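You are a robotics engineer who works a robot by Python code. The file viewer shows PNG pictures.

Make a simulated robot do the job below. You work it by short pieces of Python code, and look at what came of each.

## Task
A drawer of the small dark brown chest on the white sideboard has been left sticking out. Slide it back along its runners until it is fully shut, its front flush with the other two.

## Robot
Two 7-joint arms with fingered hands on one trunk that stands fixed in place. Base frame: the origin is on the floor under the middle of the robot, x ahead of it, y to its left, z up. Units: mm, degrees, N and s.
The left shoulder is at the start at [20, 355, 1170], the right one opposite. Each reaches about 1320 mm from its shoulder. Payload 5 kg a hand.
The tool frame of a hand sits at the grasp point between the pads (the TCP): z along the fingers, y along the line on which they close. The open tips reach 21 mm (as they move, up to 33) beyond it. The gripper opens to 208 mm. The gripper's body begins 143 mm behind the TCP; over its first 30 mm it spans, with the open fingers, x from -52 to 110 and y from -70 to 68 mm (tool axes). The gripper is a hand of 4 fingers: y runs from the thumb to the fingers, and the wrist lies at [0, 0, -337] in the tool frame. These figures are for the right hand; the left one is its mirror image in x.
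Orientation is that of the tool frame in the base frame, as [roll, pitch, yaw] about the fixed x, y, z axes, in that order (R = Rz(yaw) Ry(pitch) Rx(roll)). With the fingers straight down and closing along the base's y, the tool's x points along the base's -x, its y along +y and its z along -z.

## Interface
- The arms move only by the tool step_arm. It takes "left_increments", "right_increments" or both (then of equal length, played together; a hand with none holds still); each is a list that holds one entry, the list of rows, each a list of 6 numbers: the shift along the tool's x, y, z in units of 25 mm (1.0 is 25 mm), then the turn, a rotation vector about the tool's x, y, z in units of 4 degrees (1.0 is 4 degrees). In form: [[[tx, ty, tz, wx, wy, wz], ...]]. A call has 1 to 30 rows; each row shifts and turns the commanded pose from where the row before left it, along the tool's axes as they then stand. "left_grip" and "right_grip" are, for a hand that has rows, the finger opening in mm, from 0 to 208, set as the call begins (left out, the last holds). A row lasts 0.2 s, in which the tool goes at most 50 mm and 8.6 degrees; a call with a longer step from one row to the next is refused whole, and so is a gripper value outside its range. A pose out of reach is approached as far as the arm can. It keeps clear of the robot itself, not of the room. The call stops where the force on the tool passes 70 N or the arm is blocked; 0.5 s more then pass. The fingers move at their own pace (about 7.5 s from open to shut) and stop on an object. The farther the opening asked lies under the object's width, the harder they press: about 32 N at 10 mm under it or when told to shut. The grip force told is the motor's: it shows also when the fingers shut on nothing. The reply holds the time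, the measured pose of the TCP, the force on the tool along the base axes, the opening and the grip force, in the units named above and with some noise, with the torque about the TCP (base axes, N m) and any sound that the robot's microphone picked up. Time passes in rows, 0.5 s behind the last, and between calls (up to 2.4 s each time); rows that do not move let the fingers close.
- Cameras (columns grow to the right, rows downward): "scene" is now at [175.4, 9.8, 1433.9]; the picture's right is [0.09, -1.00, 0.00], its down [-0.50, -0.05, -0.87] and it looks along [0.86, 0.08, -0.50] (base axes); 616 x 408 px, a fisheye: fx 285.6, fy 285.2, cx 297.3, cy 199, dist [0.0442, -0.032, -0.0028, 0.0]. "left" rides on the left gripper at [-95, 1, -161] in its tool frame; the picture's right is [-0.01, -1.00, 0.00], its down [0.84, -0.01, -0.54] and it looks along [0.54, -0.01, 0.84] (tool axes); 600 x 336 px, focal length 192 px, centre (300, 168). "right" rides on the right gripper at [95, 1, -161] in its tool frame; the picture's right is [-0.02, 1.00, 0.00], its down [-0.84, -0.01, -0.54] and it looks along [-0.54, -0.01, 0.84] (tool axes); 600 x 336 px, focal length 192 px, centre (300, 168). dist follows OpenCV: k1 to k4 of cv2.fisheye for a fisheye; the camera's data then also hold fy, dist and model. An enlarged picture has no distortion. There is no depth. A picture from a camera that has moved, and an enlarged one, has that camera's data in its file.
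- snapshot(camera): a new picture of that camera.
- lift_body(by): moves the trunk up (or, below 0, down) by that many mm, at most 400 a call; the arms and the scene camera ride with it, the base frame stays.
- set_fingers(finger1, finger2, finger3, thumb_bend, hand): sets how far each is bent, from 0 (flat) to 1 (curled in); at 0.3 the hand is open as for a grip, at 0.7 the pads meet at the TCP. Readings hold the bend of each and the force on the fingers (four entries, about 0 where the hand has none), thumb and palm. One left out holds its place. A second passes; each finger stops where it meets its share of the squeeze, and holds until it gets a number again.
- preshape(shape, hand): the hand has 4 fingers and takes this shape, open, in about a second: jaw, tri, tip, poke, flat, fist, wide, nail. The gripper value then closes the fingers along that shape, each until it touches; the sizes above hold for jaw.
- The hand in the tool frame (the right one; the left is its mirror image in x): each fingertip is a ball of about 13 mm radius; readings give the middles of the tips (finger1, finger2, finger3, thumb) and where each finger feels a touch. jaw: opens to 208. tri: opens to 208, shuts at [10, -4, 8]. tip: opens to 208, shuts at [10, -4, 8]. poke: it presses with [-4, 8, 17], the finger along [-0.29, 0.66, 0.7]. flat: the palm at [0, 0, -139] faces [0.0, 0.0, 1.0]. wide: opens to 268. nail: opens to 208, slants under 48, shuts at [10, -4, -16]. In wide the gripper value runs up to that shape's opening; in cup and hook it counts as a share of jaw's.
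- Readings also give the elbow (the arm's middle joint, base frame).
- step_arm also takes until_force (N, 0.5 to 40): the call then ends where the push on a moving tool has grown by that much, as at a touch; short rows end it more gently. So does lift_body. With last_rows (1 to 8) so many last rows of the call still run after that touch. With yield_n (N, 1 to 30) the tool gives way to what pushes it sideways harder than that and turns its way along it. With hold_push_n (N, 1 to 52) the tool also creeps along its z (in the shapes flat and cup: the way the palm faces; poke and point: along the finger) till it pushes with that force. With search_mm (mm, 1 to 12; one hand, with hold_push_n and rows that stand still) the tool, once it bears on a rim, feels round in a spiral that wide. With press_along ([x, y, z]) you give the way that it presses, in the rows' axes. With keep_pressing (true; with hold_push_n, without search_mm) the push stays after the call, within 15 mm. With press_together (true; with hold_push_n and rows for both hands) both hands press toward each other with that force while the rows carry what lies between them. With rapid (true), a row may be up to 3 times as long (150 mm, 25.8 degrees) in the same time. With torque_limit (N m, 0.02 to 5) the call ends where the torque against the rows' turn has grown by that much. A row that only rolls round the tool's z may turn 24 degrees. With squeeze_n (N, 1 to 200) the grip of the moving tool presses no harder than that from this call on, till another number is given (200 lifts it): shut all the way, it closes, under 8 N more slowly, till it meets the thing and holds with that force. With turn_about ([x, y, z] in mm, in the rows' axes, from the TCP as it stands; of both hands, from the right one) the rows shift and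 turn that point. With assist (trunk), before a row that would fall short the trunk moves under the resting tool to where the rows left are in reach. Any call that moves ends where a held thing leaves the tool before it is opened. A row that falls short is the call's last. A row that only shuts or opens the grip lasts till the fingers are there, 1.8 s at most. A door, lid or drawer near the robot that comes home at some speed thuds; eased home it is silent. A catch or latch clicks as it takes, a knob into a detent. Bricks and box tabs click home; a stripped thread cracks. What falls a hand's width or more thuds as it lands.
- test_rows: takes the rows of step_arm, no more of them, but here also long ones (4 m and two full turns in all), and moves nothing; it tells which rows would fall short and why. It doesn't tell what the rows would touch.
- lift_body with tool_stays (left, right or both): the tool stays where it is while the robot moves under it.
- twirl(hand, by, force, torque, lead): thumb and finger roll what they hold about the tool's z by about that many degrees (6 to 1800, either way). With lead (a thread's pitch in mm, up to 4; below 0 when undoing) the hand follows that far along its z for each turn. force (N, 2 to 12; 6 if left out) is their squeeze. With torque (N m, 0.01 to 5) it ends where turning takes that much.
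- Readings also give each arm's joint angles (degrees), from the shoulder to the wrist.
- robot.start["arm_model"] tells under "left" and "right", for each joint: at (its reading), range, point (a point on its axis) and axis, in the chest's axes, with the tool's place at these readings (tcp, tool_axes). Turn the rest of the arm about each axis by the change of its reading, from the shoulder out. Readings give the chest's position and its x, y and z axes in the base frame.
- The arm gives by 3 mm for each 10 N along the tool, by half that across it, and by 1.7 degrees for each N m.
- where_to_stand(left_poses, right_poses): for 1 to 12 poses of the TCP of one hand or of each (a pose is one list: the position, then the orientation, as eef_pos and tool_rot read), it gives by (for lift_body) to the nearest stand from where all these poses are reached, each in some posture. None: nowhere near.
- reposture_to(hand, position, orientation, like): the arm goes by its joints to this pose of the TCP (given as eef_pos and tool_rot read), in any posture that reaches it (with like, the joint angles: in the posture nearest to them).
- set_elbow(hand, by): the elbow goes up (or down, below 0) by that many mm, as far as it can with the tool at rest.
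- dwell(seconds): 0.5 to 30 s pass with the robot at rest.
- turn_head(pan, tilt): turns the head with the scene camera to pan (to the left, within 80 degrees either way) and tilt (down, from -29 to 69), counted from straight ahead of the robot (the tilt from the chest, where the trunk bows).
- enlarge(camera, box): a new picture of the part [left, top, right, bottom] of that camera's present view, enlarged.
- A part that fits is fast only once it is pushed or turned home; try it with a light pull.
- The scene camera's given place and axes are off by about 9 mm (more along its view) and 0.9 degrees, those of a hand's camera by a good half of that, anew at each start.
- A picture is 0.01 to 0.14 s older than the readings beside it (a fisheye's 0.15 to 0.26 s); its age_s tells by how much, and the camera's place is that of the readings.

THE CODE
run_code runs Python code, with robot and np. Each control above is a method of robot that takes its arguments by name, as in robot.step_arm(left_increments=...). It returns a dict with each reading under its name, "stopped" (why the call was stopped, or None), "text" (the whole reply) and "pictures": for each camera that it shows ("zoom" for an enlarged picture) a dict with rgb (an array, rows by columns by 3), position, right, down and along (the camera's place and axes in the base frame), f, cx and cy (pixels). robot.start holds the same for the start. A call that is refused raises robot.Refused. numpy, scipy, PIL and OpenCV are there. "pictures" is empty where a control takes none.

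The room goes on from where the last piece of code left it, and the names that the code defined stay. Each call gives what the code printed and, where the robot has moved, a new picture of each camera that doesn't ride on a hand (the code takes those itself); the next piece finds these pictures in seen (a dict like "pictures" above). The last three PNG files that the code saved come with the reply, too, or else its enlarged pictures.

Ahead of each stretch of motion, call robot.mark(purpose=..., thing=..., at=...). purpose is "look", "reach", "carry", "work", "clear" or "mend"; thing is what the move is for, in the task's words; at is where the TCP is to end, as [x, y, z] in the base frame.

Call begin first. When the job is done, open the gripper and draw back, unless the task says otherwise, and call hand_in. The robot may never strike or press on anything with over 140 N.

Request:
begin()

```text
The code runs in /workdir/runs/start0.
time: 0.0
left_eef_pos: [608.8, 382.7, 1389.6]
left_tool_rot: [-180.0, 0.0, -169.4]
left_contact_force: [0.2, -0.2, -0.8]
left_wrist_torque: [-0.03, 0.0, -0.02]
left_gripper_width: 207.7
left_finger_force: 0.1
left_shape: jaw
left_bend: [0.3, 0.3, 0.3, 0.3]
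left_finger forces: [0.1, 0.0, 0.0, 0.0, 0.0, 0.0]
left_fingertips: [[-29.0, 117.3, 7.6], [29.2, 117.1, 8.2], [28.6, -117.6, 8.2], [-28.9, -117.3, 7.9]]
left_joint angles: [144.0, 37.7, -107.4, 77.6, -51.7, 115.2, -37.5]
left_elbow: [279.8, 639.8, 1505.2]
right_eef_pos: [449.1, -130.0, 1323.2]
right_tool_rot: [-179.9, 0.0, -169.5]
right_contact_force: [-0.5, 0.7, -0.2]
right_wrist_torque: [0.01, 0.0, 0.02]
right_gripper_width: 207.6
right_finger_force: 0.1
right_shape: jaw
right_bend: [0.3, 0.3, 0.3, 0.3]
right_finger forces: [0.0, 0.1, 0.0, 0.0, 0.1, 0.1]
right_fingertips: [[28.9, 116.0, 9.1], [-29.0, 116.5, 8.2], [-29.1, -116.0, 9.0], [28.2, -117.3, 8.3]]
right_joint angles: [150.2, 27.0, -104.5, 99.7, -35.9, 97.0, 148.6]
right_elbow: [264.3, -556.7, 1571.9]
trunk travel left (down, up): [-547.0, 74.0]
chest position: [0.1, -1.1, 1169.6]
chest axes: [[1.0, 0.0, -0.0017], [0.0, 1.0, 0.0], [0.0017, 0.0, 1.0]]
head pan, tilt: [5.3, 30.0]
at 0 s; pictures: scene
```

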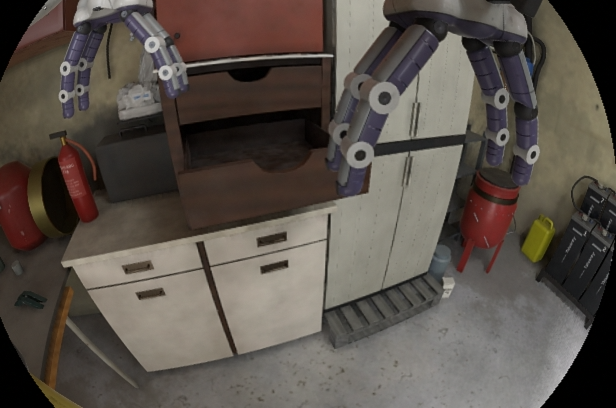

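```python
import numpy as np, cv2, json
from PIL import Image
print(robot.start.keys())
for k,v in robot.start['pictures'].items():
    print(k,{a:b for a,b in v.items() if a!='rgb'})
print(robot.start['arm_model'])
S0=robot.snapshot(camera='scene')['pictures']['scene']
L0=robot.snapshot(camera='left')['pictures']['left']
R0=robot.snapshot(camera='right')['pictures']['right']
Image.fromarray(S0['rgb']).resize((1848,1224),Image.LANCZOS).save('s0.png')
Image.fromarray(L0['rgb']).resize((1200,672),Image.LANCZOS).save('l0.png')
Image.fromarray(R0['rgb']).resize((1200,672),Image.LANCZOS).save('r0.png')
for v in (S0,L0,R0): print({a:b for a,b in v.items() if a!='rgb'})
```

```text
dict_keys(['stopped', 'text', 'time', 'left_eef_pos', 'left_tool_rot', 'left_contact_force', 'left_wrist_torque', 'left_gripper_width', 'left_finger_force', 'left_shape', 'left_bend', 'left_finger forces', 'left_fingertips', 'left_joint angles', 'left_elbow', 'right_eef_pos', 'right_tool_rot', 'right_contact_force', 'right_wrist_torque', 'right_gripper_width', 'right_finger_force', 'right_shape', 'right_bend', 'right_finger forces', 'right_fingertips', 'right_joint angles', 'right_elbow', 'trunk travel left (down, up)', 'chest position', 'chest axes', 'head pan, tilt', 'pictures', 'arm_model'])
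scene {'position': array([ 175.4,    9.8, 1433.9]), 'right': array([ 0.0931, -0.9957,  0.    ]), 'down': array([-0.498 , -0.0465, -0.8659]), 'along': array([ 0.8622,  0.0806, -0.5002]), 'f': 285.6, 'cx': 297.3, 'cy': 199.0, 'fy': 285.2, 'dist': array([ 0.0442, -0.032 , -0.0028,  0.    ]), 'model': 'fisheye', 'age_s': 0.242}
right {'position': array([ 354.5, -145.3, 1482.6]), 'right': array([-1.650e-01,  9.863e-01,  5.000e-04]), 'down': array([0.8312, 0.1387, 0.5384]), 'along': array([ 0.5309,  0.0892, -0.8426]), 'f': 191.5, 'cx': 300.0, 'cy': 168.0, 'age_s': 0.11}
left {'position': array([ 701.3,  399.7, 1549.7]), 'right': array([ 0.1962, -0.9805, -0.    ]), 'down': array([-0.8262, -0.1653,  0.5385]), 'along': array([-0.5281, -0.1056, -0.8426]), 'f': 191.5, 'cx': 300.0, 'cy': 168.0, 'age_s': 0.097}
{'left': {'at': [143.96, 37.68, -107.42, 77.56, -51.72, 115.16, -37.51], 'range': [[-66.0, 170.0], [-23.0, 147.0], [-147.0, 147.0], [2.0, 144.0], [-164.0, 164.0], [-115.0, 115.0], [-172.0, 172.0]], 'point': [[20.0, 268.6, 0.0], [20.0, 355.3, 0.0], [91.2, 448.8, 97.8], [279.0, 638.8, 337.1], [392.4, 575.9, 422.2], [607.3, 382.1, 558.6], [607.4, 382.1, 503.6]], 'axis': [[0.0, -1.0, 0.0], [-0.8086, 0.0, 0.5883], [-0.4656, -0.6113, -0.6399], [0.6639, 0.237, -0.7093], [-0.6718, 0.6056, -0.4264], [0.6692, 0.7431, 0.0012], [-0.0018, 0.0001, 1.0]], 'slides': [False, False, False, False, False, False, False], 'tcp': [607.9, 382.1, 221.4], 'tool_axes': [[-0.9833, -0.182, -0.0018], [-0.182, 0.9833, -0.0004], [0.0018, -0.0001, -1.0]]}, 'right': {'at': [150.16, 26.98, -104.48, 99.75, -35.86, 96.97, 148.61], 'range': [[-66.0, 170.0], [-23.0, 147.0], [-147.0, 147.0], [2.0, 144.0], [-164.0, 164.0], [-115.0, 115.0], [-172.0, 172.0]], 'point': [[20.0, -268.6, 0.0], [20.0, -355.3, 0.0], [87.8, -424.7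, 118.2], [262.2, -554.5, 403.5], [334.5, -426.1, 451.8], [447.7, -129.5, 490.8], [447.8, -129.5, 435.8]], 'axis': [[0.0, -1.0, 0.0], [0.8674, 0.0, -0.4976], [0.4434, -0.4537, 0.773], [-0.7834, 0.2229, 0.5802], [0.3541, 0.9272, 0.122], [-0.9341, 0.357, -0.0016], [0.0017, 0.0001, -1.0]], 'slides': [False, False, False, False, False, False, False], 'tcp': [448.3, -129.5, 153.6], 'tool_axes': [[-0.9833, -0.1817, -0.0017], [-0.1817, 0.9833, -0.0003], [0.0017, 0.0001, -1.0]]}}
{'position': array([ 175.4,    9.8, 1433.9]), 'right': array([ 0.0931, -0.9957,  0.    ]), 'down': array([-0.498 , -0.0465, -0.8659]), 'along': array([ 0.8622,  0.0806, -0.5002]), 'f': 285.6, 'cx': 297.3, 'cy': 199.0, 'fy': 285.2, 'dist': array([ 0.0442, -0.032 , -0.0028,  0.    ]), 'model': 'fisheye', 'age_s': 0.242}
{'position': array([ 701.3,  399.7, 1549.7]), 'right': array([ 0.1962, -0.9805, -0.    ]), 'down': array([-0.8262, -0.1653,  0.5385]), 'along': array([-0.5281, -0.1056, -0.8426]), 'f': 191.5, 'cx': 300.0, 'cy': 168.0, 'age_s': 0.097}
{'position': array([ 354.5, -145.3, 1482.6]), 'right': array([-1.650e-01,  9.863e-01,  5.000e-04]), 'down': array([0.8312, 0.1387, 0.5384]), 'along': array([ 0.5309,  0.0892, -0.8426]), 'f': 191.5, 'cx': 300.0, 'cy': 168.0, 'age_s': 0.11}
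at 0 s; pictures: s0.png, l0.png, r0.png
```

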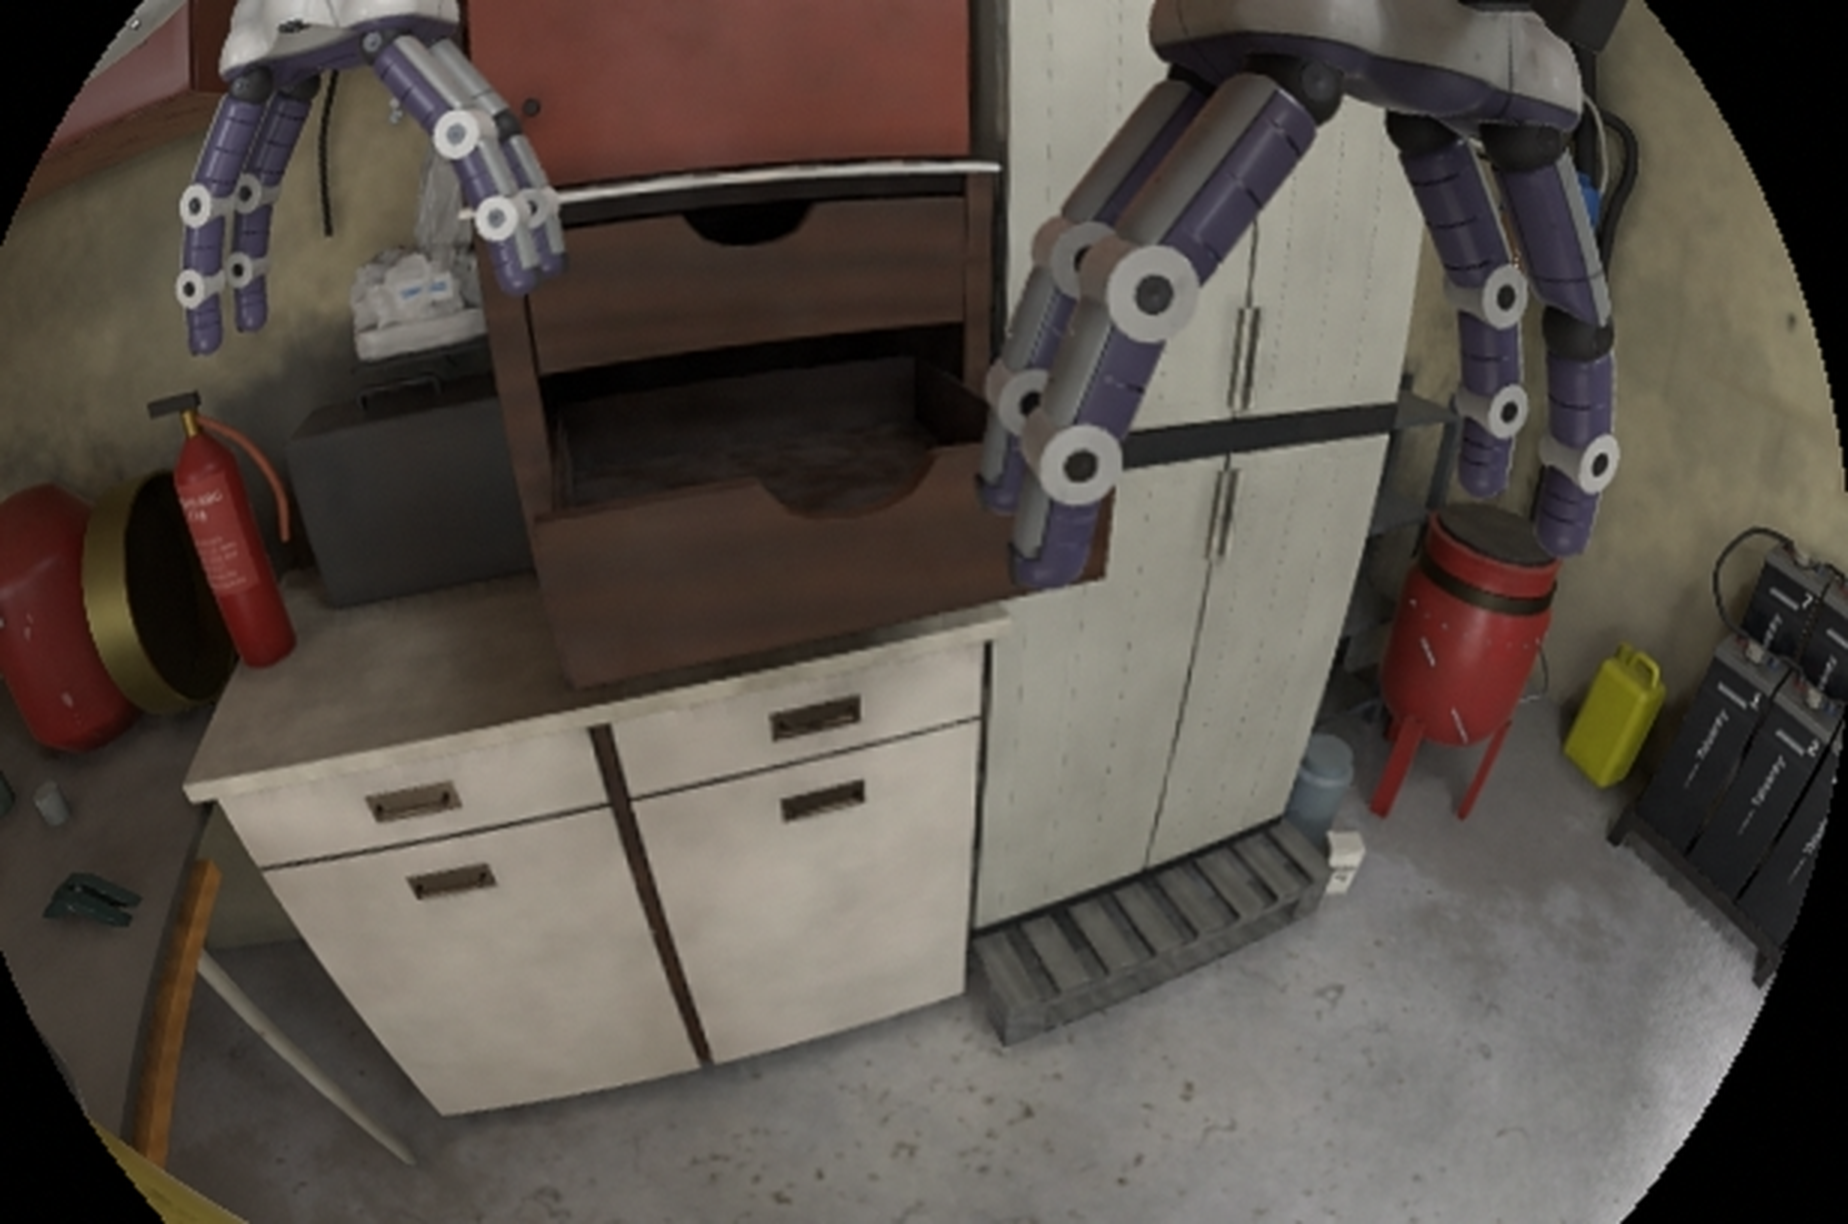

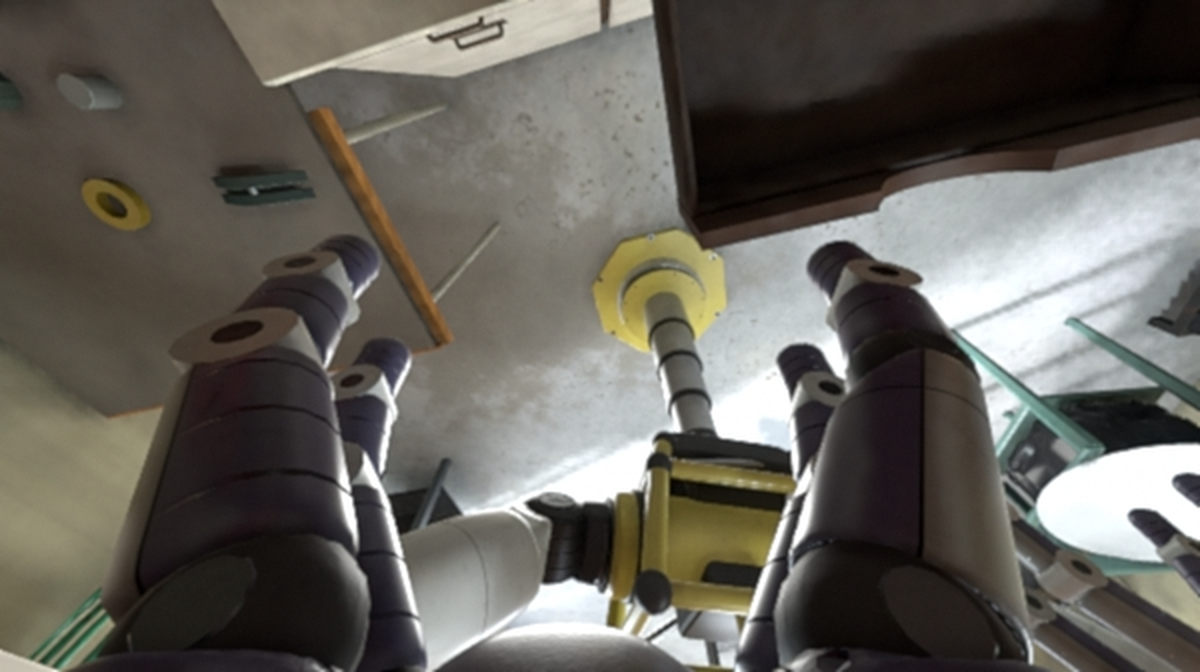

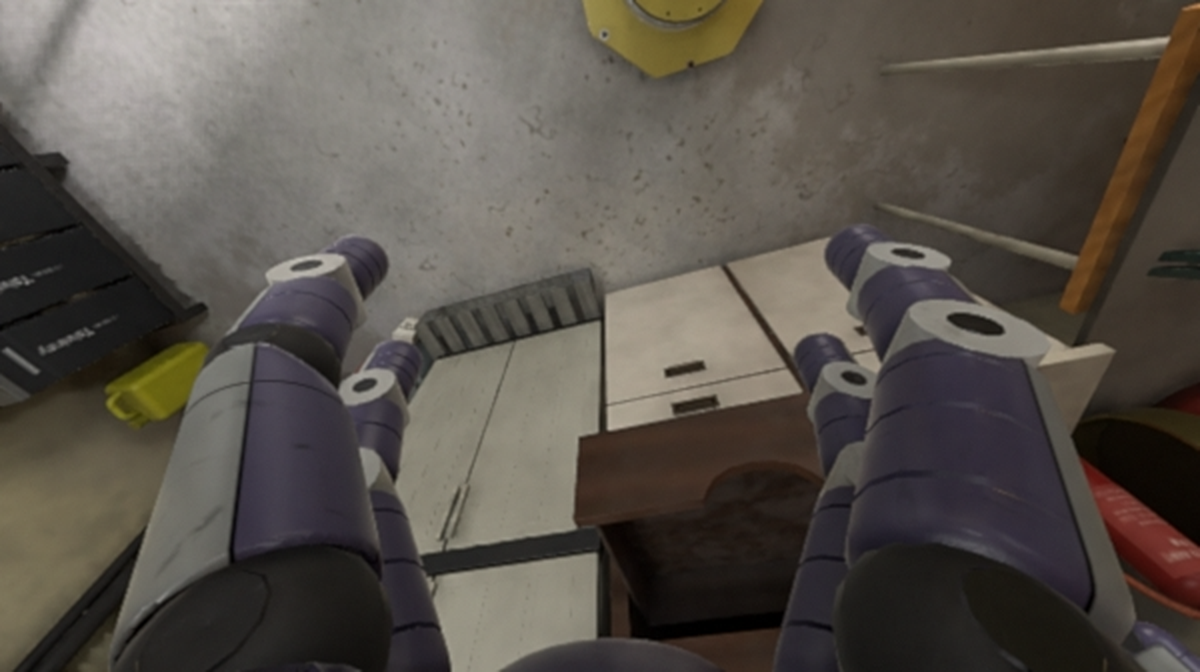

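```python
def gam(im,g=0.55): return (255*(im/255.)**g).astype(np.uint8)
Z1=robot.enlarge(camera='scene',box=[140,30,390,250])['pictures']['zoom']
Z2=robot.enlarge(camera='left',box=[300,0,600,168])['pictures']['zoom']
Z3=robot.enlarge(camera='right',box=[260,170,460,336])['pictures']['zoom']
for n,z in (('z1',Z1),('z2',Z2),('z3',Z3)):
    print(z['rgb'].shape,{a:b for a,b in z.items() if a!='rgb'})
    Image.fromarray(gam(z['rgb'])).save(n+'.png')
```

```text
(616, 616, 3) {'position': array([ 175.4,    9.8, 1433.9]), 'right': array([ 0.0931, -0.9957,  0.    ]), 'down': array([-0.498 , -0.0465, -0.8659]), 'along': array([ 0.8622,  0.0806, -0.5002]), 'f': 572.8, 'cx': 399.3, 'cy': 465.8, 'age_s': 0.242}
(336, 600, 3) {'position': array([ 701.3,  399.7, 1549.7]), 'right': array([ 0.1962, -0.9805, -0.    ]), 'down': array([-0.8262, -0.1653,  0.5385]), 'along': array([-0.5281, -0.1056, -0.8426]), 'f': 383.0, 'cx': 0.0, 'cy': 336.0, 'age_s': 0.097}
(336, 600, 3) {'position': array([ 354.5, -145.3, 1482.6]), 'right': array([-1.650e-01,  9.863e-01,  5.000e-04]), 'down': array([0.8312, 0.1387, 0.5384]), 'along': array([ 0.5309,  0.0892, -0.8426]), 'f': 387.6, 'cx': 178.6, 'cy': -4.0, 'age_s': 0.11}
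at 0 s; pictures: z1.png, z2.png, z3.png
```

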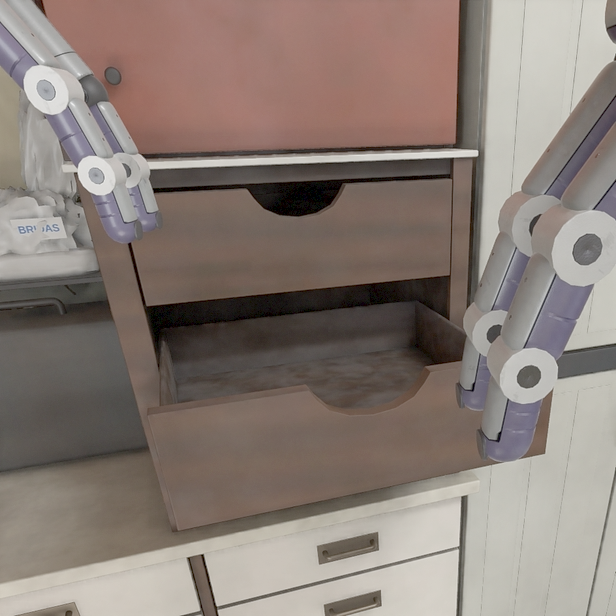

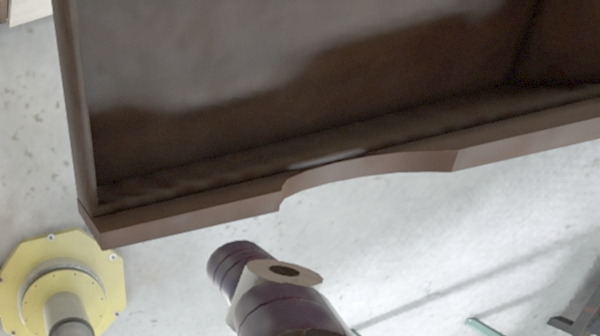

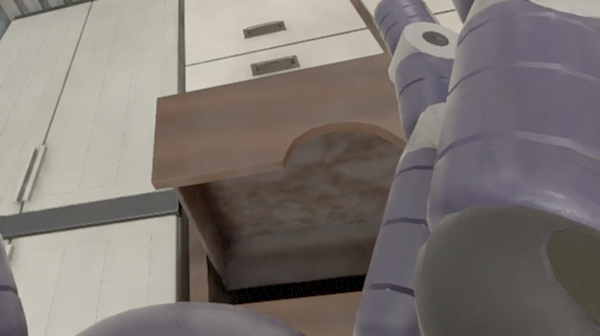

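```python
def ray(c,u,v):
    if c.get('model')=='fisheye':
        K=np.array([[c['f'],0,c['cx']],[0,c['fy'],c['cy']],[0,0,1.]])
        x,y=cv2.fisheye.undistortPoints(np.array([[[u,v]]],float),K,np.array(c['dist'],float))[0,0]
    else:
        x=(u-c['cx'])/c['f'];y=(v-c['cy'])/c['f']
    d=np.array(c['right'])*x+np.array(c['down'])*y+np.array(c['along'])
    return np.array(c['position'],float),d/np.linalg.norm(d)
def tri(*obs):
    A=np.zeros((3,3));b=np.zeros(3);rs=[ray(*o) for o in obs]
    for p,d in rs:
        M=np.eye(3)-np.outer(d,d);A+=M;b+=M@p
    X=np.linalg.solve(A,b)
    return X.round(1),[round(float(np.linalg.norm(np.cross(X-p,d))),1) for p,d in rs]
def proj(c,X):
    q=np.array(X,float)-c['position'];x,y,z=q@c['right'],q@c['down'],q@c['along']
    if c.get('model')=='fisheye':
        r=np.hypot(x,y);t=np.arctan2(r,z);k=c['dist'];td=t*(1+k[0]*t**2+k[1]*t**4+k[2]*t**6)
        return np.array([c['cx']+c['f']*td*x/r,c['cy']+c['fy']*td*y/r])
    return np.array([c['cx']+c['f']*x/z,c['cy']+c['f']*y/z])
def onplane(c,u,v,p0,n):
    p,d=ray(c,u,v);n=np.array(n,float);return p+d*((np.array(p0)-p)@n)/(d@n)
print('TL',tri((Z1,148,414),(Z2,102,249)))
print('notchL',tri((Z1,309,390),(Z2,279,210)))
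print('notchR',tri((Z1,429,371),(Z2,452,171),(Z3,284,162)))
print('notchR',tri((Z1,429,371),(Z2,452,171)))
print('BR',tri((Z1,545,454),(Z3,157,97)))
print('BL',tri((Z1,177,531),(Z2,79,213)))
print('sideboard corner',tri((S0,186/3,786/3),(L0,267/2,82/2)))
print('handle',tri((Z1,348,548),(Z3,275,66)))
Z4=robot.enlarge(camera='scene',box=[160,130,260,240])['pictures']['zoom']
Z5=robot.enlarge(camera='scene',box=[280,110,390,220])['pictures']['zoom']
Z6=robot.enlarge(camera='scene',box=[250,40,350,140])['pictures']['zoom']
for n,z in (('z1',Z4),('z2',Z5),('z3',Z6)):
    Image.fromarray(gam(z['rgb'])).save(n+'.png')
```

```text
TL (array([ 607.4,  279.9, 1220.2]), [8.6, 8.6])
notchL (array([ 667.1,  146.5, 1221.9]), [6.3, 6.3])
notchR (array([ 718.9,   33.3, 1223.2]), [6.5, 3.0, 4.4])
notchR (array([ 720.7,   33.7, 1225.3]), [4.4, 4.4])
BR (array([ 750.2, -104.7, 1120.4]), [5.4, 5.4])
BL (array([ 606.2,  278.2, 1094.2]), [8.5, 8.5])
sideboard corner (array([625.2, 861.7, 885.3]), [12.0, 12.0])
handle (array([891.6, 157.6, 859.9]), [2.5, 2.5])
at 0 s; pictures: z1.png, z2.png, z3.png
```

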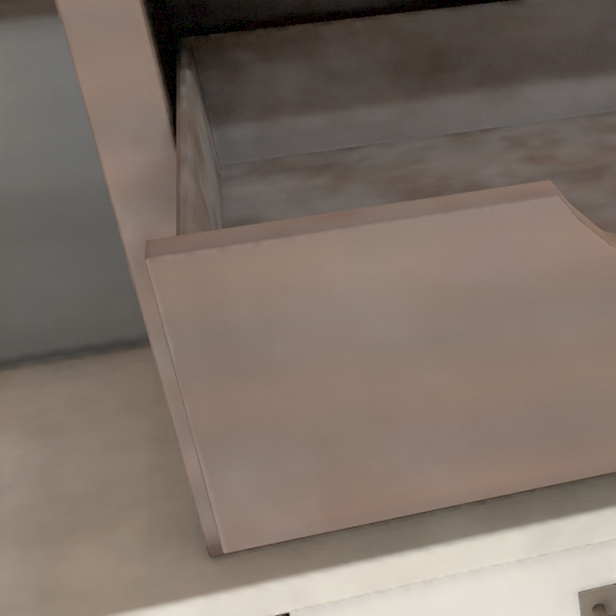

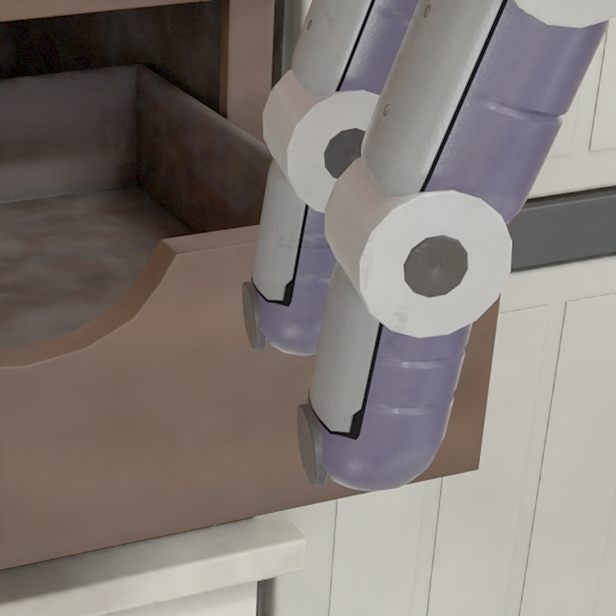

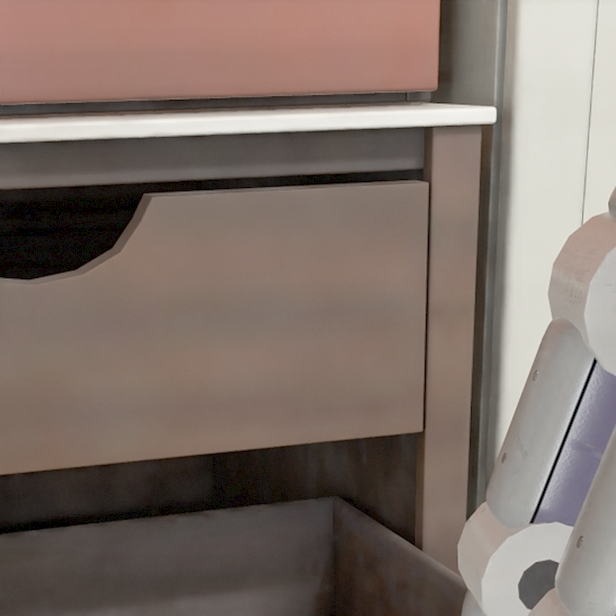

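```python
from scipy.optimize import least_squares
from scipy.spatial.transform import Rotation as Rot
def yawof(c,a,b,z):
    A=onplane(c,*a,[0,0,z],[0,0,1]);B=onplane(c,*b,[0,0,z],[0,0,1]);d=B-A
    return A.round(),B.round(),round(np.degrees(np.arctan2(d[1],d[0]))+90,1)
print('top edge',yawof(Z1,(148,414),(429,371),1222))
print('bot edge',yawof(Z1,(177,531),(545,454),1092))
print('sideb top',yawof(S0,(186/3,786/3),(1010/3,617/3),900))
print('sideb floor',yawof(S0,(443/3,1114/3),(964/3,991/3),0))
print('left cam top edge',yawof(Z2,(102,249),(599,141),1222))
print('left cam side',yawof(Z2,(97,205),(72,0),1200))
print('right cam bot edge',yawof(Z3,(388,53),(157,97),1092))
print('right cam floor',yawof(R0,(826/2,238/2),(606/2,293/2),0))
# model: origin at top-centre of the open front; u to the left; n inward
def model(p):
    x,y,z,yaw,W,H,nw,T,gap=p[:9]
    n=np.array([np.cos(yaw),np.sin(yaw),0]);u=np.array([-n[1],n[0],0]);k=np.array([0,0,1.]);o=np.array([x,y,z])
    o2=o+n*T+k*(H+gap)
    return dict(TL=o+u*W/2,TR=o-u*W/2,BL=o+u*W/2-k*H,BR=o-u*W/2-k*H,NL=o+u*nw/2,NR=o-u*nw/2,
      tTR=o2-u*W/2,tBL=o2+u*W/2-k*H,tBR=o2-u*W/2-k*H,tNL=o2+u*nw/2,tNR=o2-u*nw/2)
obs=[('TL',0,Z4,146,259),('BL',0,Z4,222,552),('NL',0,Z4,558,195),('NR',0,Z5,175,253),('BR',0,Z5,479,469),
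('tTR',0,Z6,429,182),('tBR',0,Z6,423,431),('tNR',0,Z6,152,196),('tBL',0,Z1,145,306),('tNL',0,Z1,247,189),
('TL',1,Z2,102,249),('NL',1,Z2,279,210),('NR',1,Z2,452,171),('BL',1,Z2,79,213),
('NR',2,Z3,284,162),('BR',2,Z3,157,97),('TR',2,Z3,152,182)]
def adj(c,q):
    R=Rot.from_rotvec(np.radians(q[3:])).as_matrix();d=dict(c);d['position']=c['position']+q[:3]
    for k in('right','down','along'):d[k]=R@c[k]
    return d
def res(p):
    m=model(p);r=[]
    for n,i,c,u,v in obs:
        r+=list((proj(adj(c,p[9+6*i:15+6*i]),m[n])-[u,v])/c['f']/0.003)
    for i,s in enumerate((1,.6,.6)):
        q=p[9+6*i:15+6*i];r+=list(q[:3]/(6*s))+list(q[3:]/(0.55*s))
    return np.array(r)
sol=least_squares(res,np.r_[693,90,1222,0.42,410,130,125,220,4,np.zeros(18)])
P=sol.x;sd=np.sqrt(np.diag(np.linalg.inv(sol.jac.T@sol.jac)))
print(P[:9].round(2),np.degrees(P[3]),sd[:9].round(2),sol.cost);print(P[9:].reshape(3,6).round(2))
for k,v in model(P).items():print(k,v.round())
```

```text
top edge (array([ 611.,  272., 1222.]), array([ 739.,   32., 1222.]), np.float64(28.2))
bot edge (array([ 615.,  273., 1092.]), array([ 811., -112., 1092.]), np.float64(26.9))
sideb top (array([614., 822., 900.]), array([1061.,  -50.,  900.]), np.float64(27.1))
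sideb floor (array([698., 878.,   0.]), array([1143.,  -40.,    0.]), np.float64(25.8))
left cam top edge (array([ 603.,  288., 1222.]), array([ 760.,  -57., 1222.]), np.float64(24.4))
left cam side (array([ 635.,  298., 1200.]), array([ 763.,  361., 1200.]), np.float64(116.0))
right cam bot edge (array([ 643.,  184., 1092.]), array([ 775., -106., 1092.]), np.float64(24.5))
right cam floor (array([689., 816.,   0.]), array([1.069e+03, 1.000e+00, 0.000e+00]), np.float64(25.0))
[6.92380e+02 9.17100e+01 1.22014e+03 4.40000e-01 4.26690e+02 1.28250e+02
 1.28570e+02 2.92960e+02 2.64700e+01] 24.926158984837507 [3.48 2.92 3.91 0.01 3.81 1.7  1.53 6.25 3.3 ] 14.545995964261163
[[-14.28   2.53   2.83   1.07   0.6   -0.13]
 [  0.24  -2.33   0.9    0.17  -0.05  -0.06]
 [  4.9    1.42  -1.92   0.03  -0.19   0.15]]
TL [ 602.  285. 1220.]
TR [ 782. -102. 1220.]
BL [ 602.  285. 1092.]
BR [ 782. -102. 1092.]
NL [ 665.  150. 1220.]
NR [ 719.   33. 1220.]
tTR [1048.   22. 1375.]
tBL [ 868.  409. 1247.]
tBR [1048.   22. 1247.]
tNL [ 931.  273. 1375.]
tNR [ 985.  157. 1375.]
at 0 s; pictures: none, as the robot has not moved
```

```python
yaw=np.radians(25.2);n=np.array([np.cos(yaw),np.sin(yaw),0]);u=np.array([-n[1],n[0],0]);k=np.array([0,0,1.])
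C=np.array([692.4,91.7,1150.])
Rg=Rot.from_matrix(np.c_[-k,u,n]);print(np.linalg.det(np.c_[-k,u,n]))
def pose(r,h='right'):return np.array(r[h+'_eef_pos'],float),Rot.from_euler('xyz',r[h+'_tool_rot'],degrees=True)
def rows_from(poses):
    out=[]
    for (p0,R0_),(p1,R1) in zip(poses[:-1],poses[1:]):
        out.append([float(a) for a in np.r_[R0_.inv().apply(p1-p0)/25,np.degrees((R0_.inv()*R1).as_rotvec())/4]])
    return out
def path(p0,Ra,p1,Rb,N,via=None):
    rv=(Ra.inv()*Rb).as_rotvec();ps=[]
    if via is None: via=(p0+p1)/2
    for i in range(N+1):
        t=i/N;s=t*t*(3-2*t)
        ps.append(((1-s)**2*p0+2*s*(1-s)*via+s*s*p1,Ra*Rot.from_rotvec(rv*s)))
    return ps
p0,Ra=pose(robot.start)
pre=C-n*60
ps=path(p0,Ra,pre,Rg,22,via=pre-n*110+k*20)
rows=rows_from(ps)
for p,R in ps[::2]:
    pts=p+R.apply([[x,y,33] for x in(-45,45) for y in(-130,130)])
    print(p.round(),'wrist',(p+R.apply([0,0,-337])).round(),'gap',((C-pts)@n).min().round())
print(robot.test_rows(right_increments=[rows+[[0,0,3,0,0,0]]*5])['text'])
```

```text
1.0000000000000002
[ 449. -130. 1323.] wrist [ 449. -129. 1660.] gap 238.0
[ 453. -123. 1316.] wrist [ 441. -126. 1653.] gap 231.0
[ 465. -105. 1298.] wrist [ 421. -119. 1631.] gap 211.0
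[ 482.  -79. 1272.] wrist [ 392. -109. 1595.] gap 184.0
[ 504.  -50. 1243.] wrist [ 359. -101. 1543.] gap 153.0
[ 528.  -20. 1216.] wrist [ 330.  -94. 1478.] gap 122.0
[ 554.    7. 1192.] wrist [ 309.  -89. 1403.] gap 94.0
[ 579.   29. 1174.] wrist [ 301.  -85. 1327.] gap 70.0
[ 602.   46. 1162.] wrist [ 305.  -82. 1257.] gap 52.0
[ 621.   57. 1154.] wrist [ 316.  -80. 1200.] gap 38.0
[ 633.   64. 1151.] wrist [ 328.  -78. 1163.] gap 30.0
[ 638.   66. 1150.] wrist [ 333.  -77. 1150.] gap 27.0
right hand would fall short: row 11, 12, 13, 14, 15, 16, 17, 18, 19, 20, 21, 22, 23, 24, 25, 26, 27 (row 11: joint 1, 7 at its end (1 is at the shoulder); short by 7.0 mm and 2.0 degrees; another posture of the arm reaches the last pose; with assist the robot looks for a place from which the rows are in reach)
right fingertips at the last pose, as now bent (base frame): [[936.0, 335.0, 1121.0], [936.0, 335.0, 1179.0], [1035.0, 125.0, 1179.0], [1034.0, 124.0, 1121.0]]
at 0 s; pictures: scene
```

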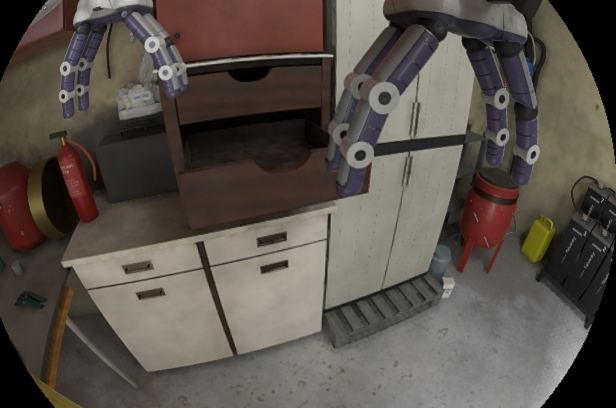

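```python
def Rtool(tilt,roll,dy=0):
    return Rot.from_rotvec(k*np.radians(dy))*Rot.from_rotvec(u*np.radians(tilt))*Rg*Rot.from_rotvec([0,0,np.radians(roll)])
for tilt in (0,20,35,50):
  for roll in (-90,-45,0,45,90):
    Rb=Rtool(tilt,roll)
    ps=path(p0,Ra,pre,Rb,24,via=pre-n*110+k*20)
    ps+= [(pre+n*70*i,Rb) for i in range(1,6)]
    t=robot.test_rows(right_increments=[rows_from(ps)])['text'].split('\n')[0]
    print(tilt,roll,round(np.degrees((Ra.inv()*Rb).magnitude())),t[:330])
```

```text
0 -90 129 right hand would fall short: row 25, 26, 27, 28, 29 (row 25: the arm would meet the robot's body; short by 61.0 mm and 0.0 degrees; another posture of the arm reaches the last pose; with assist the robot looks for a place from which the rows are in reach)
0 -45 104 right hand would fall short: row 22, 23, 24, 25, 26, 27, 28, 29 (row 22: joint 5, 7 at its end (1 is at the shoulder); short by 5.0 mm and 3.0 degrees; another posture of the arm reaches the last pose; with assist the robot looks for a place from which the rows are in reach)
0 0 91 right hand would fall short: row 12, 13, 14, 15, 16, 17, 18, 19, 20, 21, 22, 23, 24, 25, 26, 27, 28, 29 (row 12: joint 1, 7 at its end (1 is at the shoulder); short by 7.0 mm and 2.0 degrees; another posture of the arm reaches the last pose; with assist the robot looks for a place from which the rows are in reach)
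0 45 94 right hand would fall short: row 12, 13, 14, 15, 16, 17, 18, 19, 20, 21, 22, 23, 24, 25, 26, 27, 28, 29 (row 12: joint 1, 7 at its end (1 is at the shoulder); short by 20.0 mm and 6.0 degrees; another posture of the arm reaches the last pose; with assist the robot looks for a place from which the rows are in reach)
0 90 112 right hand would fall short: row 12, 13, 14, 15, 16, 17, 18, 19, 20, 21, 22, 23, 24, 25 (row 12: joint 1, 7 at its end (1 is at the shoulder); short by 17.0 mm and 6.0 degrees; another posture of the arm reaches the last pose; with assist the robot looks for a place from which the rows are in reach)
20 -90 120 every row is in reach
20 -45 89 every row is in reach
20 0 71 right hand would fall short: row 15, 16, 17, 18, 19, 20, 21, 22, 23, 24, 25, 26, 27, 28, 29 (row 15: joint 1, 7 at its end (1 is at the shoulder); short by 18.0 mm and 5.0 degrees; another posture of the arm reaches the last pose; with assist the robot looks for a place from which the rows are in reach)
20 45 76 right hand would fall short: row 13, 14, 15, 16, 17, 18, 19, 20, 21, 22, 23, 24, 25, 26, 27, 28, 29 (row 13: joint 1, 7 at its end (1 is at the shoulder); short by 8.0 mm and 3.0 degrees; another posture of the arm reaches the last pose; with assist the robot looks for a place from which the rows are in reach)
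20 90 99 right hand would fall short: row 13, 14, 15, 16, 17, 18, 19, 20, 21, 22, 23, 24, 25 (row 13: joint 1, 7 at its end (1 is at the shoulder); short by 18.0 mm and 7.0 degrees; another posture of the arm reaches the last pose; with assist the robot looks for a place from which the rows are in reach)
35 -90 114 every row is in reach
35 -45 79 every row is in reach
35 0 57 every row is in reach
35 45 62 right hand would fall short: row 16, 17, 18, 19, 20, 21, 22, 23, 24, 25, 26, 27, 28, 29 (row 16: joint 1, 7 at its end (1 is at the shoulder); short by 14.0 mm and 5.0 degrees; another posture of the arm reaches the last pose; with assist the robot looks for a place from which the rows are in reach)
35 90 91 right hand would fall short: row 13, 14, 15, 16, 17, 18, 19, 20, 21, 22, 23, 24, 25, 26, 27, 28, 29 (row 13: joint 1, 7 at its end (1 is at the shoulder); short by 5.0 mm and 2.0 degrees; another posture of the arm reaches the last pose; with assist the robot looks for a place from which the rows are in reach)
50 -90 110 every row is in reach
50 -45 71 every row is in reach
50 0 43 every row is in reach
50 45 50 right hand would fall short: row 22, 23, 28, 29 (row 22: joint 1, 7 at its end (1 is at the shoulder); short by 4.0 mm and 2.0 degrees; another posture of the arm reaches the last pose; with assist the robot looks for a place from which the rows are in reach)
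50 90 84 right hand would fall short: row 15, 16, 17, 18, 19, 20, 21, 22, 23, 24, 25, 26, 27, 28, 29 (row 15: joint 1, 7 at its end (1 is at the shoulder); short by 17.0 mm and 5.0 degrees; another posture of the arm reaches the last pose; with assist the robot looks for a place from which the rows are in reach)
at 0 s; pictures: scene
```

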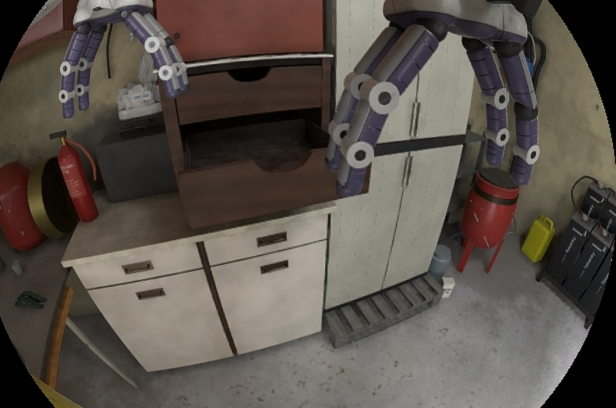

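```python
Rb=Rtool(35,0)
C=np.array([692.4,91.7,1141.])
pre=C-n*72
ps=path(p0,Ra,pre,Rb,19,via=pre-n*100+k*20)
t=robot.test_rows(right_increments=[rows_from(ps+[(pre+n*58*i,Rb) for i in range(1,7)])])['text'];print(t)
def show(r):
    for kk in('stopped','time','right_eef_pos','right_tool_rot','right_contact_force','right_wrist_torque','right_gripper_width','right_finger forces','right_fingertips','right_joint angles','right_elbow'):print(kk,r.get(kk))
    p,R=pose(r);T=p+R.apply(r['right_fingertips']);print('tips n,u,z',np.c_[(T-C)@n+13,(T-C)@u,T[:,2]].round(1).tolist())
if t.startswith('every row'):
    robot.mark(purpose='reach',thing='the drawer sticking out of the dark brown chest',at=pre.tolist())
    r=robot.step_arm(right_increments=[rows_from(ps)],right_grip=100)
    show(r)
    R1=robot.snapshot(camera='right')['pictures']['right'];L1=robot.snapshot(camera='left')['pictures']['left']
    Image.fromarray(gam(R1['rgb'],.7)).resize((1200,672),Image.LANCZOS).save('r1.png')
    Image.fromarray(gam(L1['rgb'],.7)).resize((1200,672),Image.LANCZOS).save('l1.png')
```

```text
every row is in reach
right fingertips at the last pose, as now bent (base frame): [[884.0, 311.0, 1112.0], [914.0, 325.0, 1160.0], [1013.0, 115.0, 1160.0], [983.0, 100.0, 1113.0]]
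stopped None
time 5.9
right_eef_pos [627.4, 60.5, 1139.8]
right_tool_rot [179.6, 55.0, -155.0]
right_contact_force [0.4, 0.2, 0.3]
right_wrist_torque [-0.02, 0.01, 0.03]
right_gripper_width 99.6
right_finger forces [0.0, 0.0, 0.0, 0.0, 0.1, 0.1]
right_fingertips [[28.9, 61.6, 8.3], [-28.7, 62.0, 7.1], [-29.0, -61.9, 7.6], [28.7, -62.7, 8.8]]
right_joint angles [98.6, 21.0, -75.2, 128.5, -127.0, 90.6, 170.0]
right_elbow [501.8, -502.0, 1253.5]
tips n,u,z [[-69.0, 61.1, 1111.6], [-37.0, 61.4, 1159.5], [-36.1, -62.5, 1158.9], [-68.2, -63.2, 1111.0]]
at 6 s; pictures: scene, r1.png, l1.png
```

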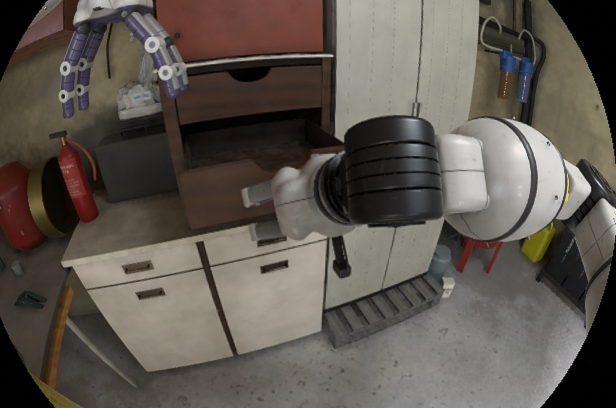

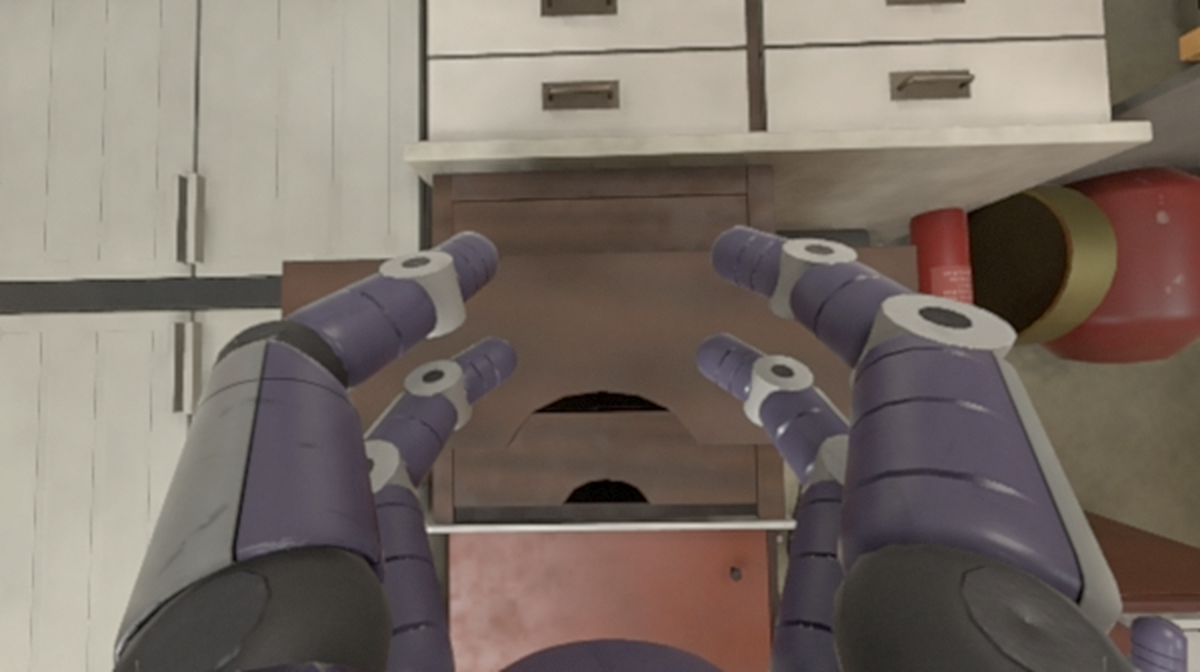

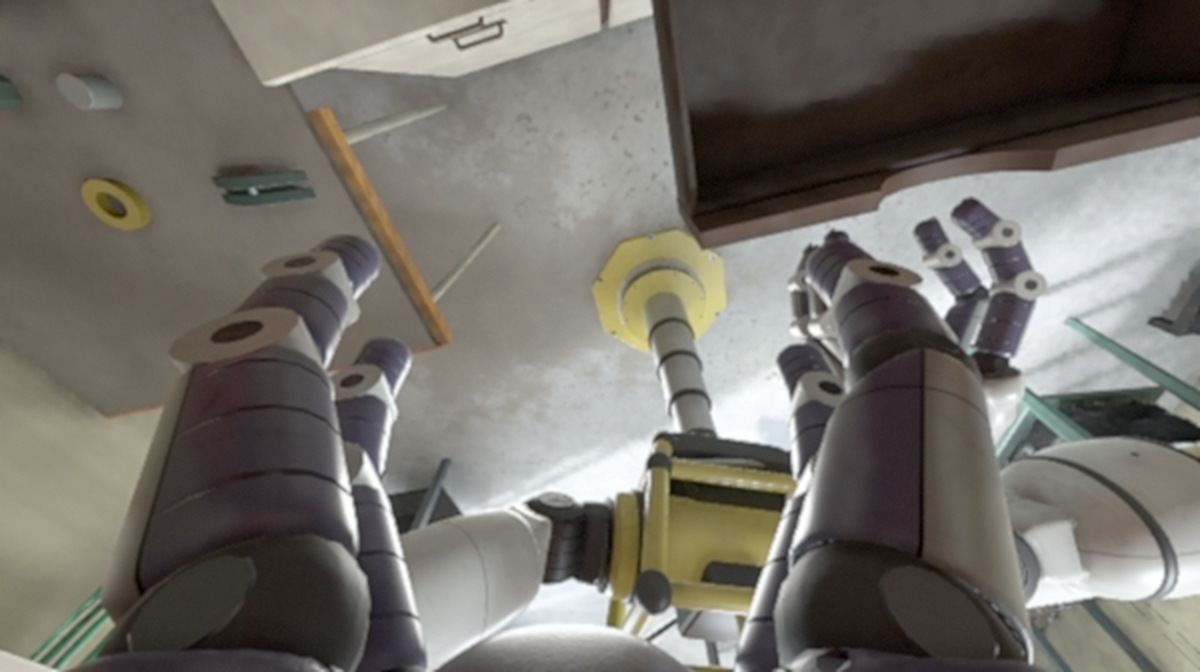

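```python
obs+=[('BR',2,R1,283/2,262/2),('BL',2,R1,916/2,246/2),('NR',2,R1,508/2,447/2),('NL',2,R1,697/2,443/2),('tTR',2,R1,454/2,506/2),('tNR',2,R1,565/2,504/2),('tNL',2,R1,649/2,503/2)]
sol=least_squares(res,P);P=sol.x;sd=np.sqrt(np.diag(np.linalg.inv(sol.jac.T@sol.jac)))
np.set_printoptions(suppress=True)
print(P[:9].round(2),np.degrees(P[3]),sd[:9].round(2),sol.cost);print(P[9:].reshape(3,6).round(2))
Z7=robot.enlarge(camera='right',box=[190,60,410,290])['pictures']['zoom']
Image.fromarray(gam(Z7['rgb'],.7)).resize((1200,672),Image.LANCZOS).save('z7.png')
```

```text
[ 694.62   92.68 1217.48    0.44  428.83  128.67  126.45  296.3    25.51] 25.169463939206942 [2.74 2.66 2.63 0.   1.92 0.81 0.95 3.06 1.66] 28.897204403122267
[[-12.73   1.72   2.02   0.99   0.72   0.09]
 [  1.96  -1.96  -0.01   0.39  -0.02   0.03]
 [  2.63   1.34  -0.72   0.46  -0.08  -0.11]]
at 6 s; pictures: z7.png
```

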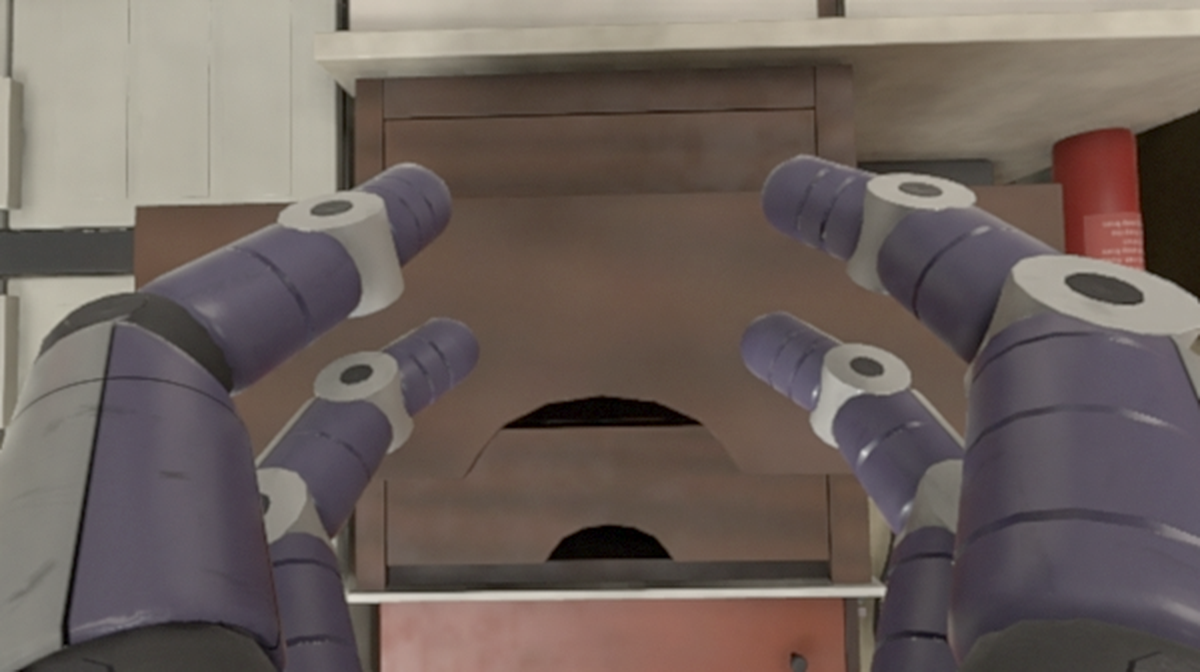

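```python
steps=[15.8]*20+[3.0]*10
d=Rb.inv().apply(n)
rows=[[float(a) for a in np.r_[d*s/25,0,0,0]] for s in steps]
t=robot.test_rows(right_increments=[rows])['text'];print(t)
if t.startswith('every row'):
    robot.mark(purpose='work',thing='the drawer sticking out of the dark brown chest',at=(pre+n*336).tolist())
    r=robot.step_arm(right_increments=[rows],until_force=22)
    print(r['text']);show(r)
    R2=robot.snapshot(camera='right')['pictures']['right']
    Image.fromarray(gam(R2['rgb'],.7)).resize((1200,672),Image.LANCZOS).save('r1.png')
    Z8=robot.enlarge(camera='scene',box=[140,30,390,250])['pictures']['zoom']
    Image.fromarray(gam(Z8['rgb'])).resize((1000,1000),Image.LANCZOS).save('z8.png')
```

```text
every row is in reach
right fingertips at the last pose, as now bent (base frame): [[905.0, 261.0, 1113.0], [935.0, 275.0, 1161.0], [987.0, 163.0, 1161.0], [958.0, 148.0, 1113.0]]
time: 20.9
left_eef_pos: [608.3, 382.7, 1389.9]
left_tool_rot: [-180.0, 0.0, -169.4]
left_contact_force: [0.1, -0.7, 0.0]
left_wrist_torque: [0.0, 0.0, -0.03]
left_gripper_width: 207.7
left_finger_force: 0.1
left_shape: jaw
left_bend: [0.3, 0.3, 0.3, 0.3]
left_finger forces: [0.0, 0.0, 0.0, 0.1, 0.0, 0.1]
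left_fingertips: [[-29.0, 117.3, 7.6], [29.2, 117.1, 8.2], [28.6, -117.6, 8.2], [-28.9, -117.3, 7.9]]
left_joint angles: [143.9, 37.7, -107.3, 77.6, -51.8, 115.2, -37.4]
left_elbow: [279.8, 639.8, 1505.2]
right_eef_pos: [927.8, 203.5, 1141.8]
right_tool_rot: [179.5, 55.1, -155.1]
right_contact_force: [-6.0, -3.0, -0.1]
right_wrist_torque: [0.06, -0.03, 0.1]
right_gripper_width: 100.4
right_finger_force: 0.1
right_shape: jaw
right_bend: [0.51, 0.51, 0.5, 0.51]
right_finger forces: [0.0, 4.1, 2.5, 0.0, 0.0, 0.0]
right_fingertips: [[28.9, 61.6, 8.3], [-29.0, 62.5, 8.7], [-29.7, -64.4, 7.7], [28.7, -62.7, 8.8]]
right_touch: [-, [-37.6, 64.7, 23.9], [-37.5, -65.6, 22.5], -]
right_joint angles: [93.9, 3.0, -75.7, 78.2, -131.7, 69.0, 143.1]
right_elbow: [529.6, -346.0, 1212.5]
right joints allow a turn about the tool's z of: [50.0, -330.0]
trunk travel left (down, up): [-547.0, 74.0]
chest position: [-0.1, -1.3, 1169.6]
chest axes: [[1.0, 0.0002, -0.0014], [-0.0002, 1.0, 0.0002], [0.0014, -0.0002, 1.0]]
head pan, tilt: [5.3, 30.0]
heard: thud
stopped in row 30 (right hand): the force on the tool changed by as much as was asked; the commanded pose now lies on the row's line, as far along as the tool got
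stopped stopped in row 30 (right hand): the force on the tool changed by as much as was asked; the commanded pose now lies on the row's line, as far along as the tool got
time 20.9
right_eef_pos [927.8, 203.5, 1141.8]
right_tool_rot [179.5, 55.1, -155.1]
right_contact_force [-6.0, -3.0, -0.1]
right_wrist_torque [0.06, -0.03, 0.1]
right_gripper_width 100.4
right_finger forces [0.0, 4.1, 2.5, 0.0, 0.0, 0.0]
right_fingertips [[28.9, 61.6, 8.3], [-29.0, 62.5, 8.7], [-29.7, -64.4, 7.7], [28.7, -62.7, 8.8]]
right_joint angles [93.9, 3.0, -75.7, 78.2, -131.7, 69.0, 143.1]
right_elbow [529.6, -346.0, 1212.5]
tips n,u,z [[263.8, 62.7, 1113.7], [297.2, 63.4, 1160.9], [297.0, -63.5, 1161.4], [264.5, -61.6, 1112.9]]
at 21 s; pictures: scene, r1.png, z8.png
```

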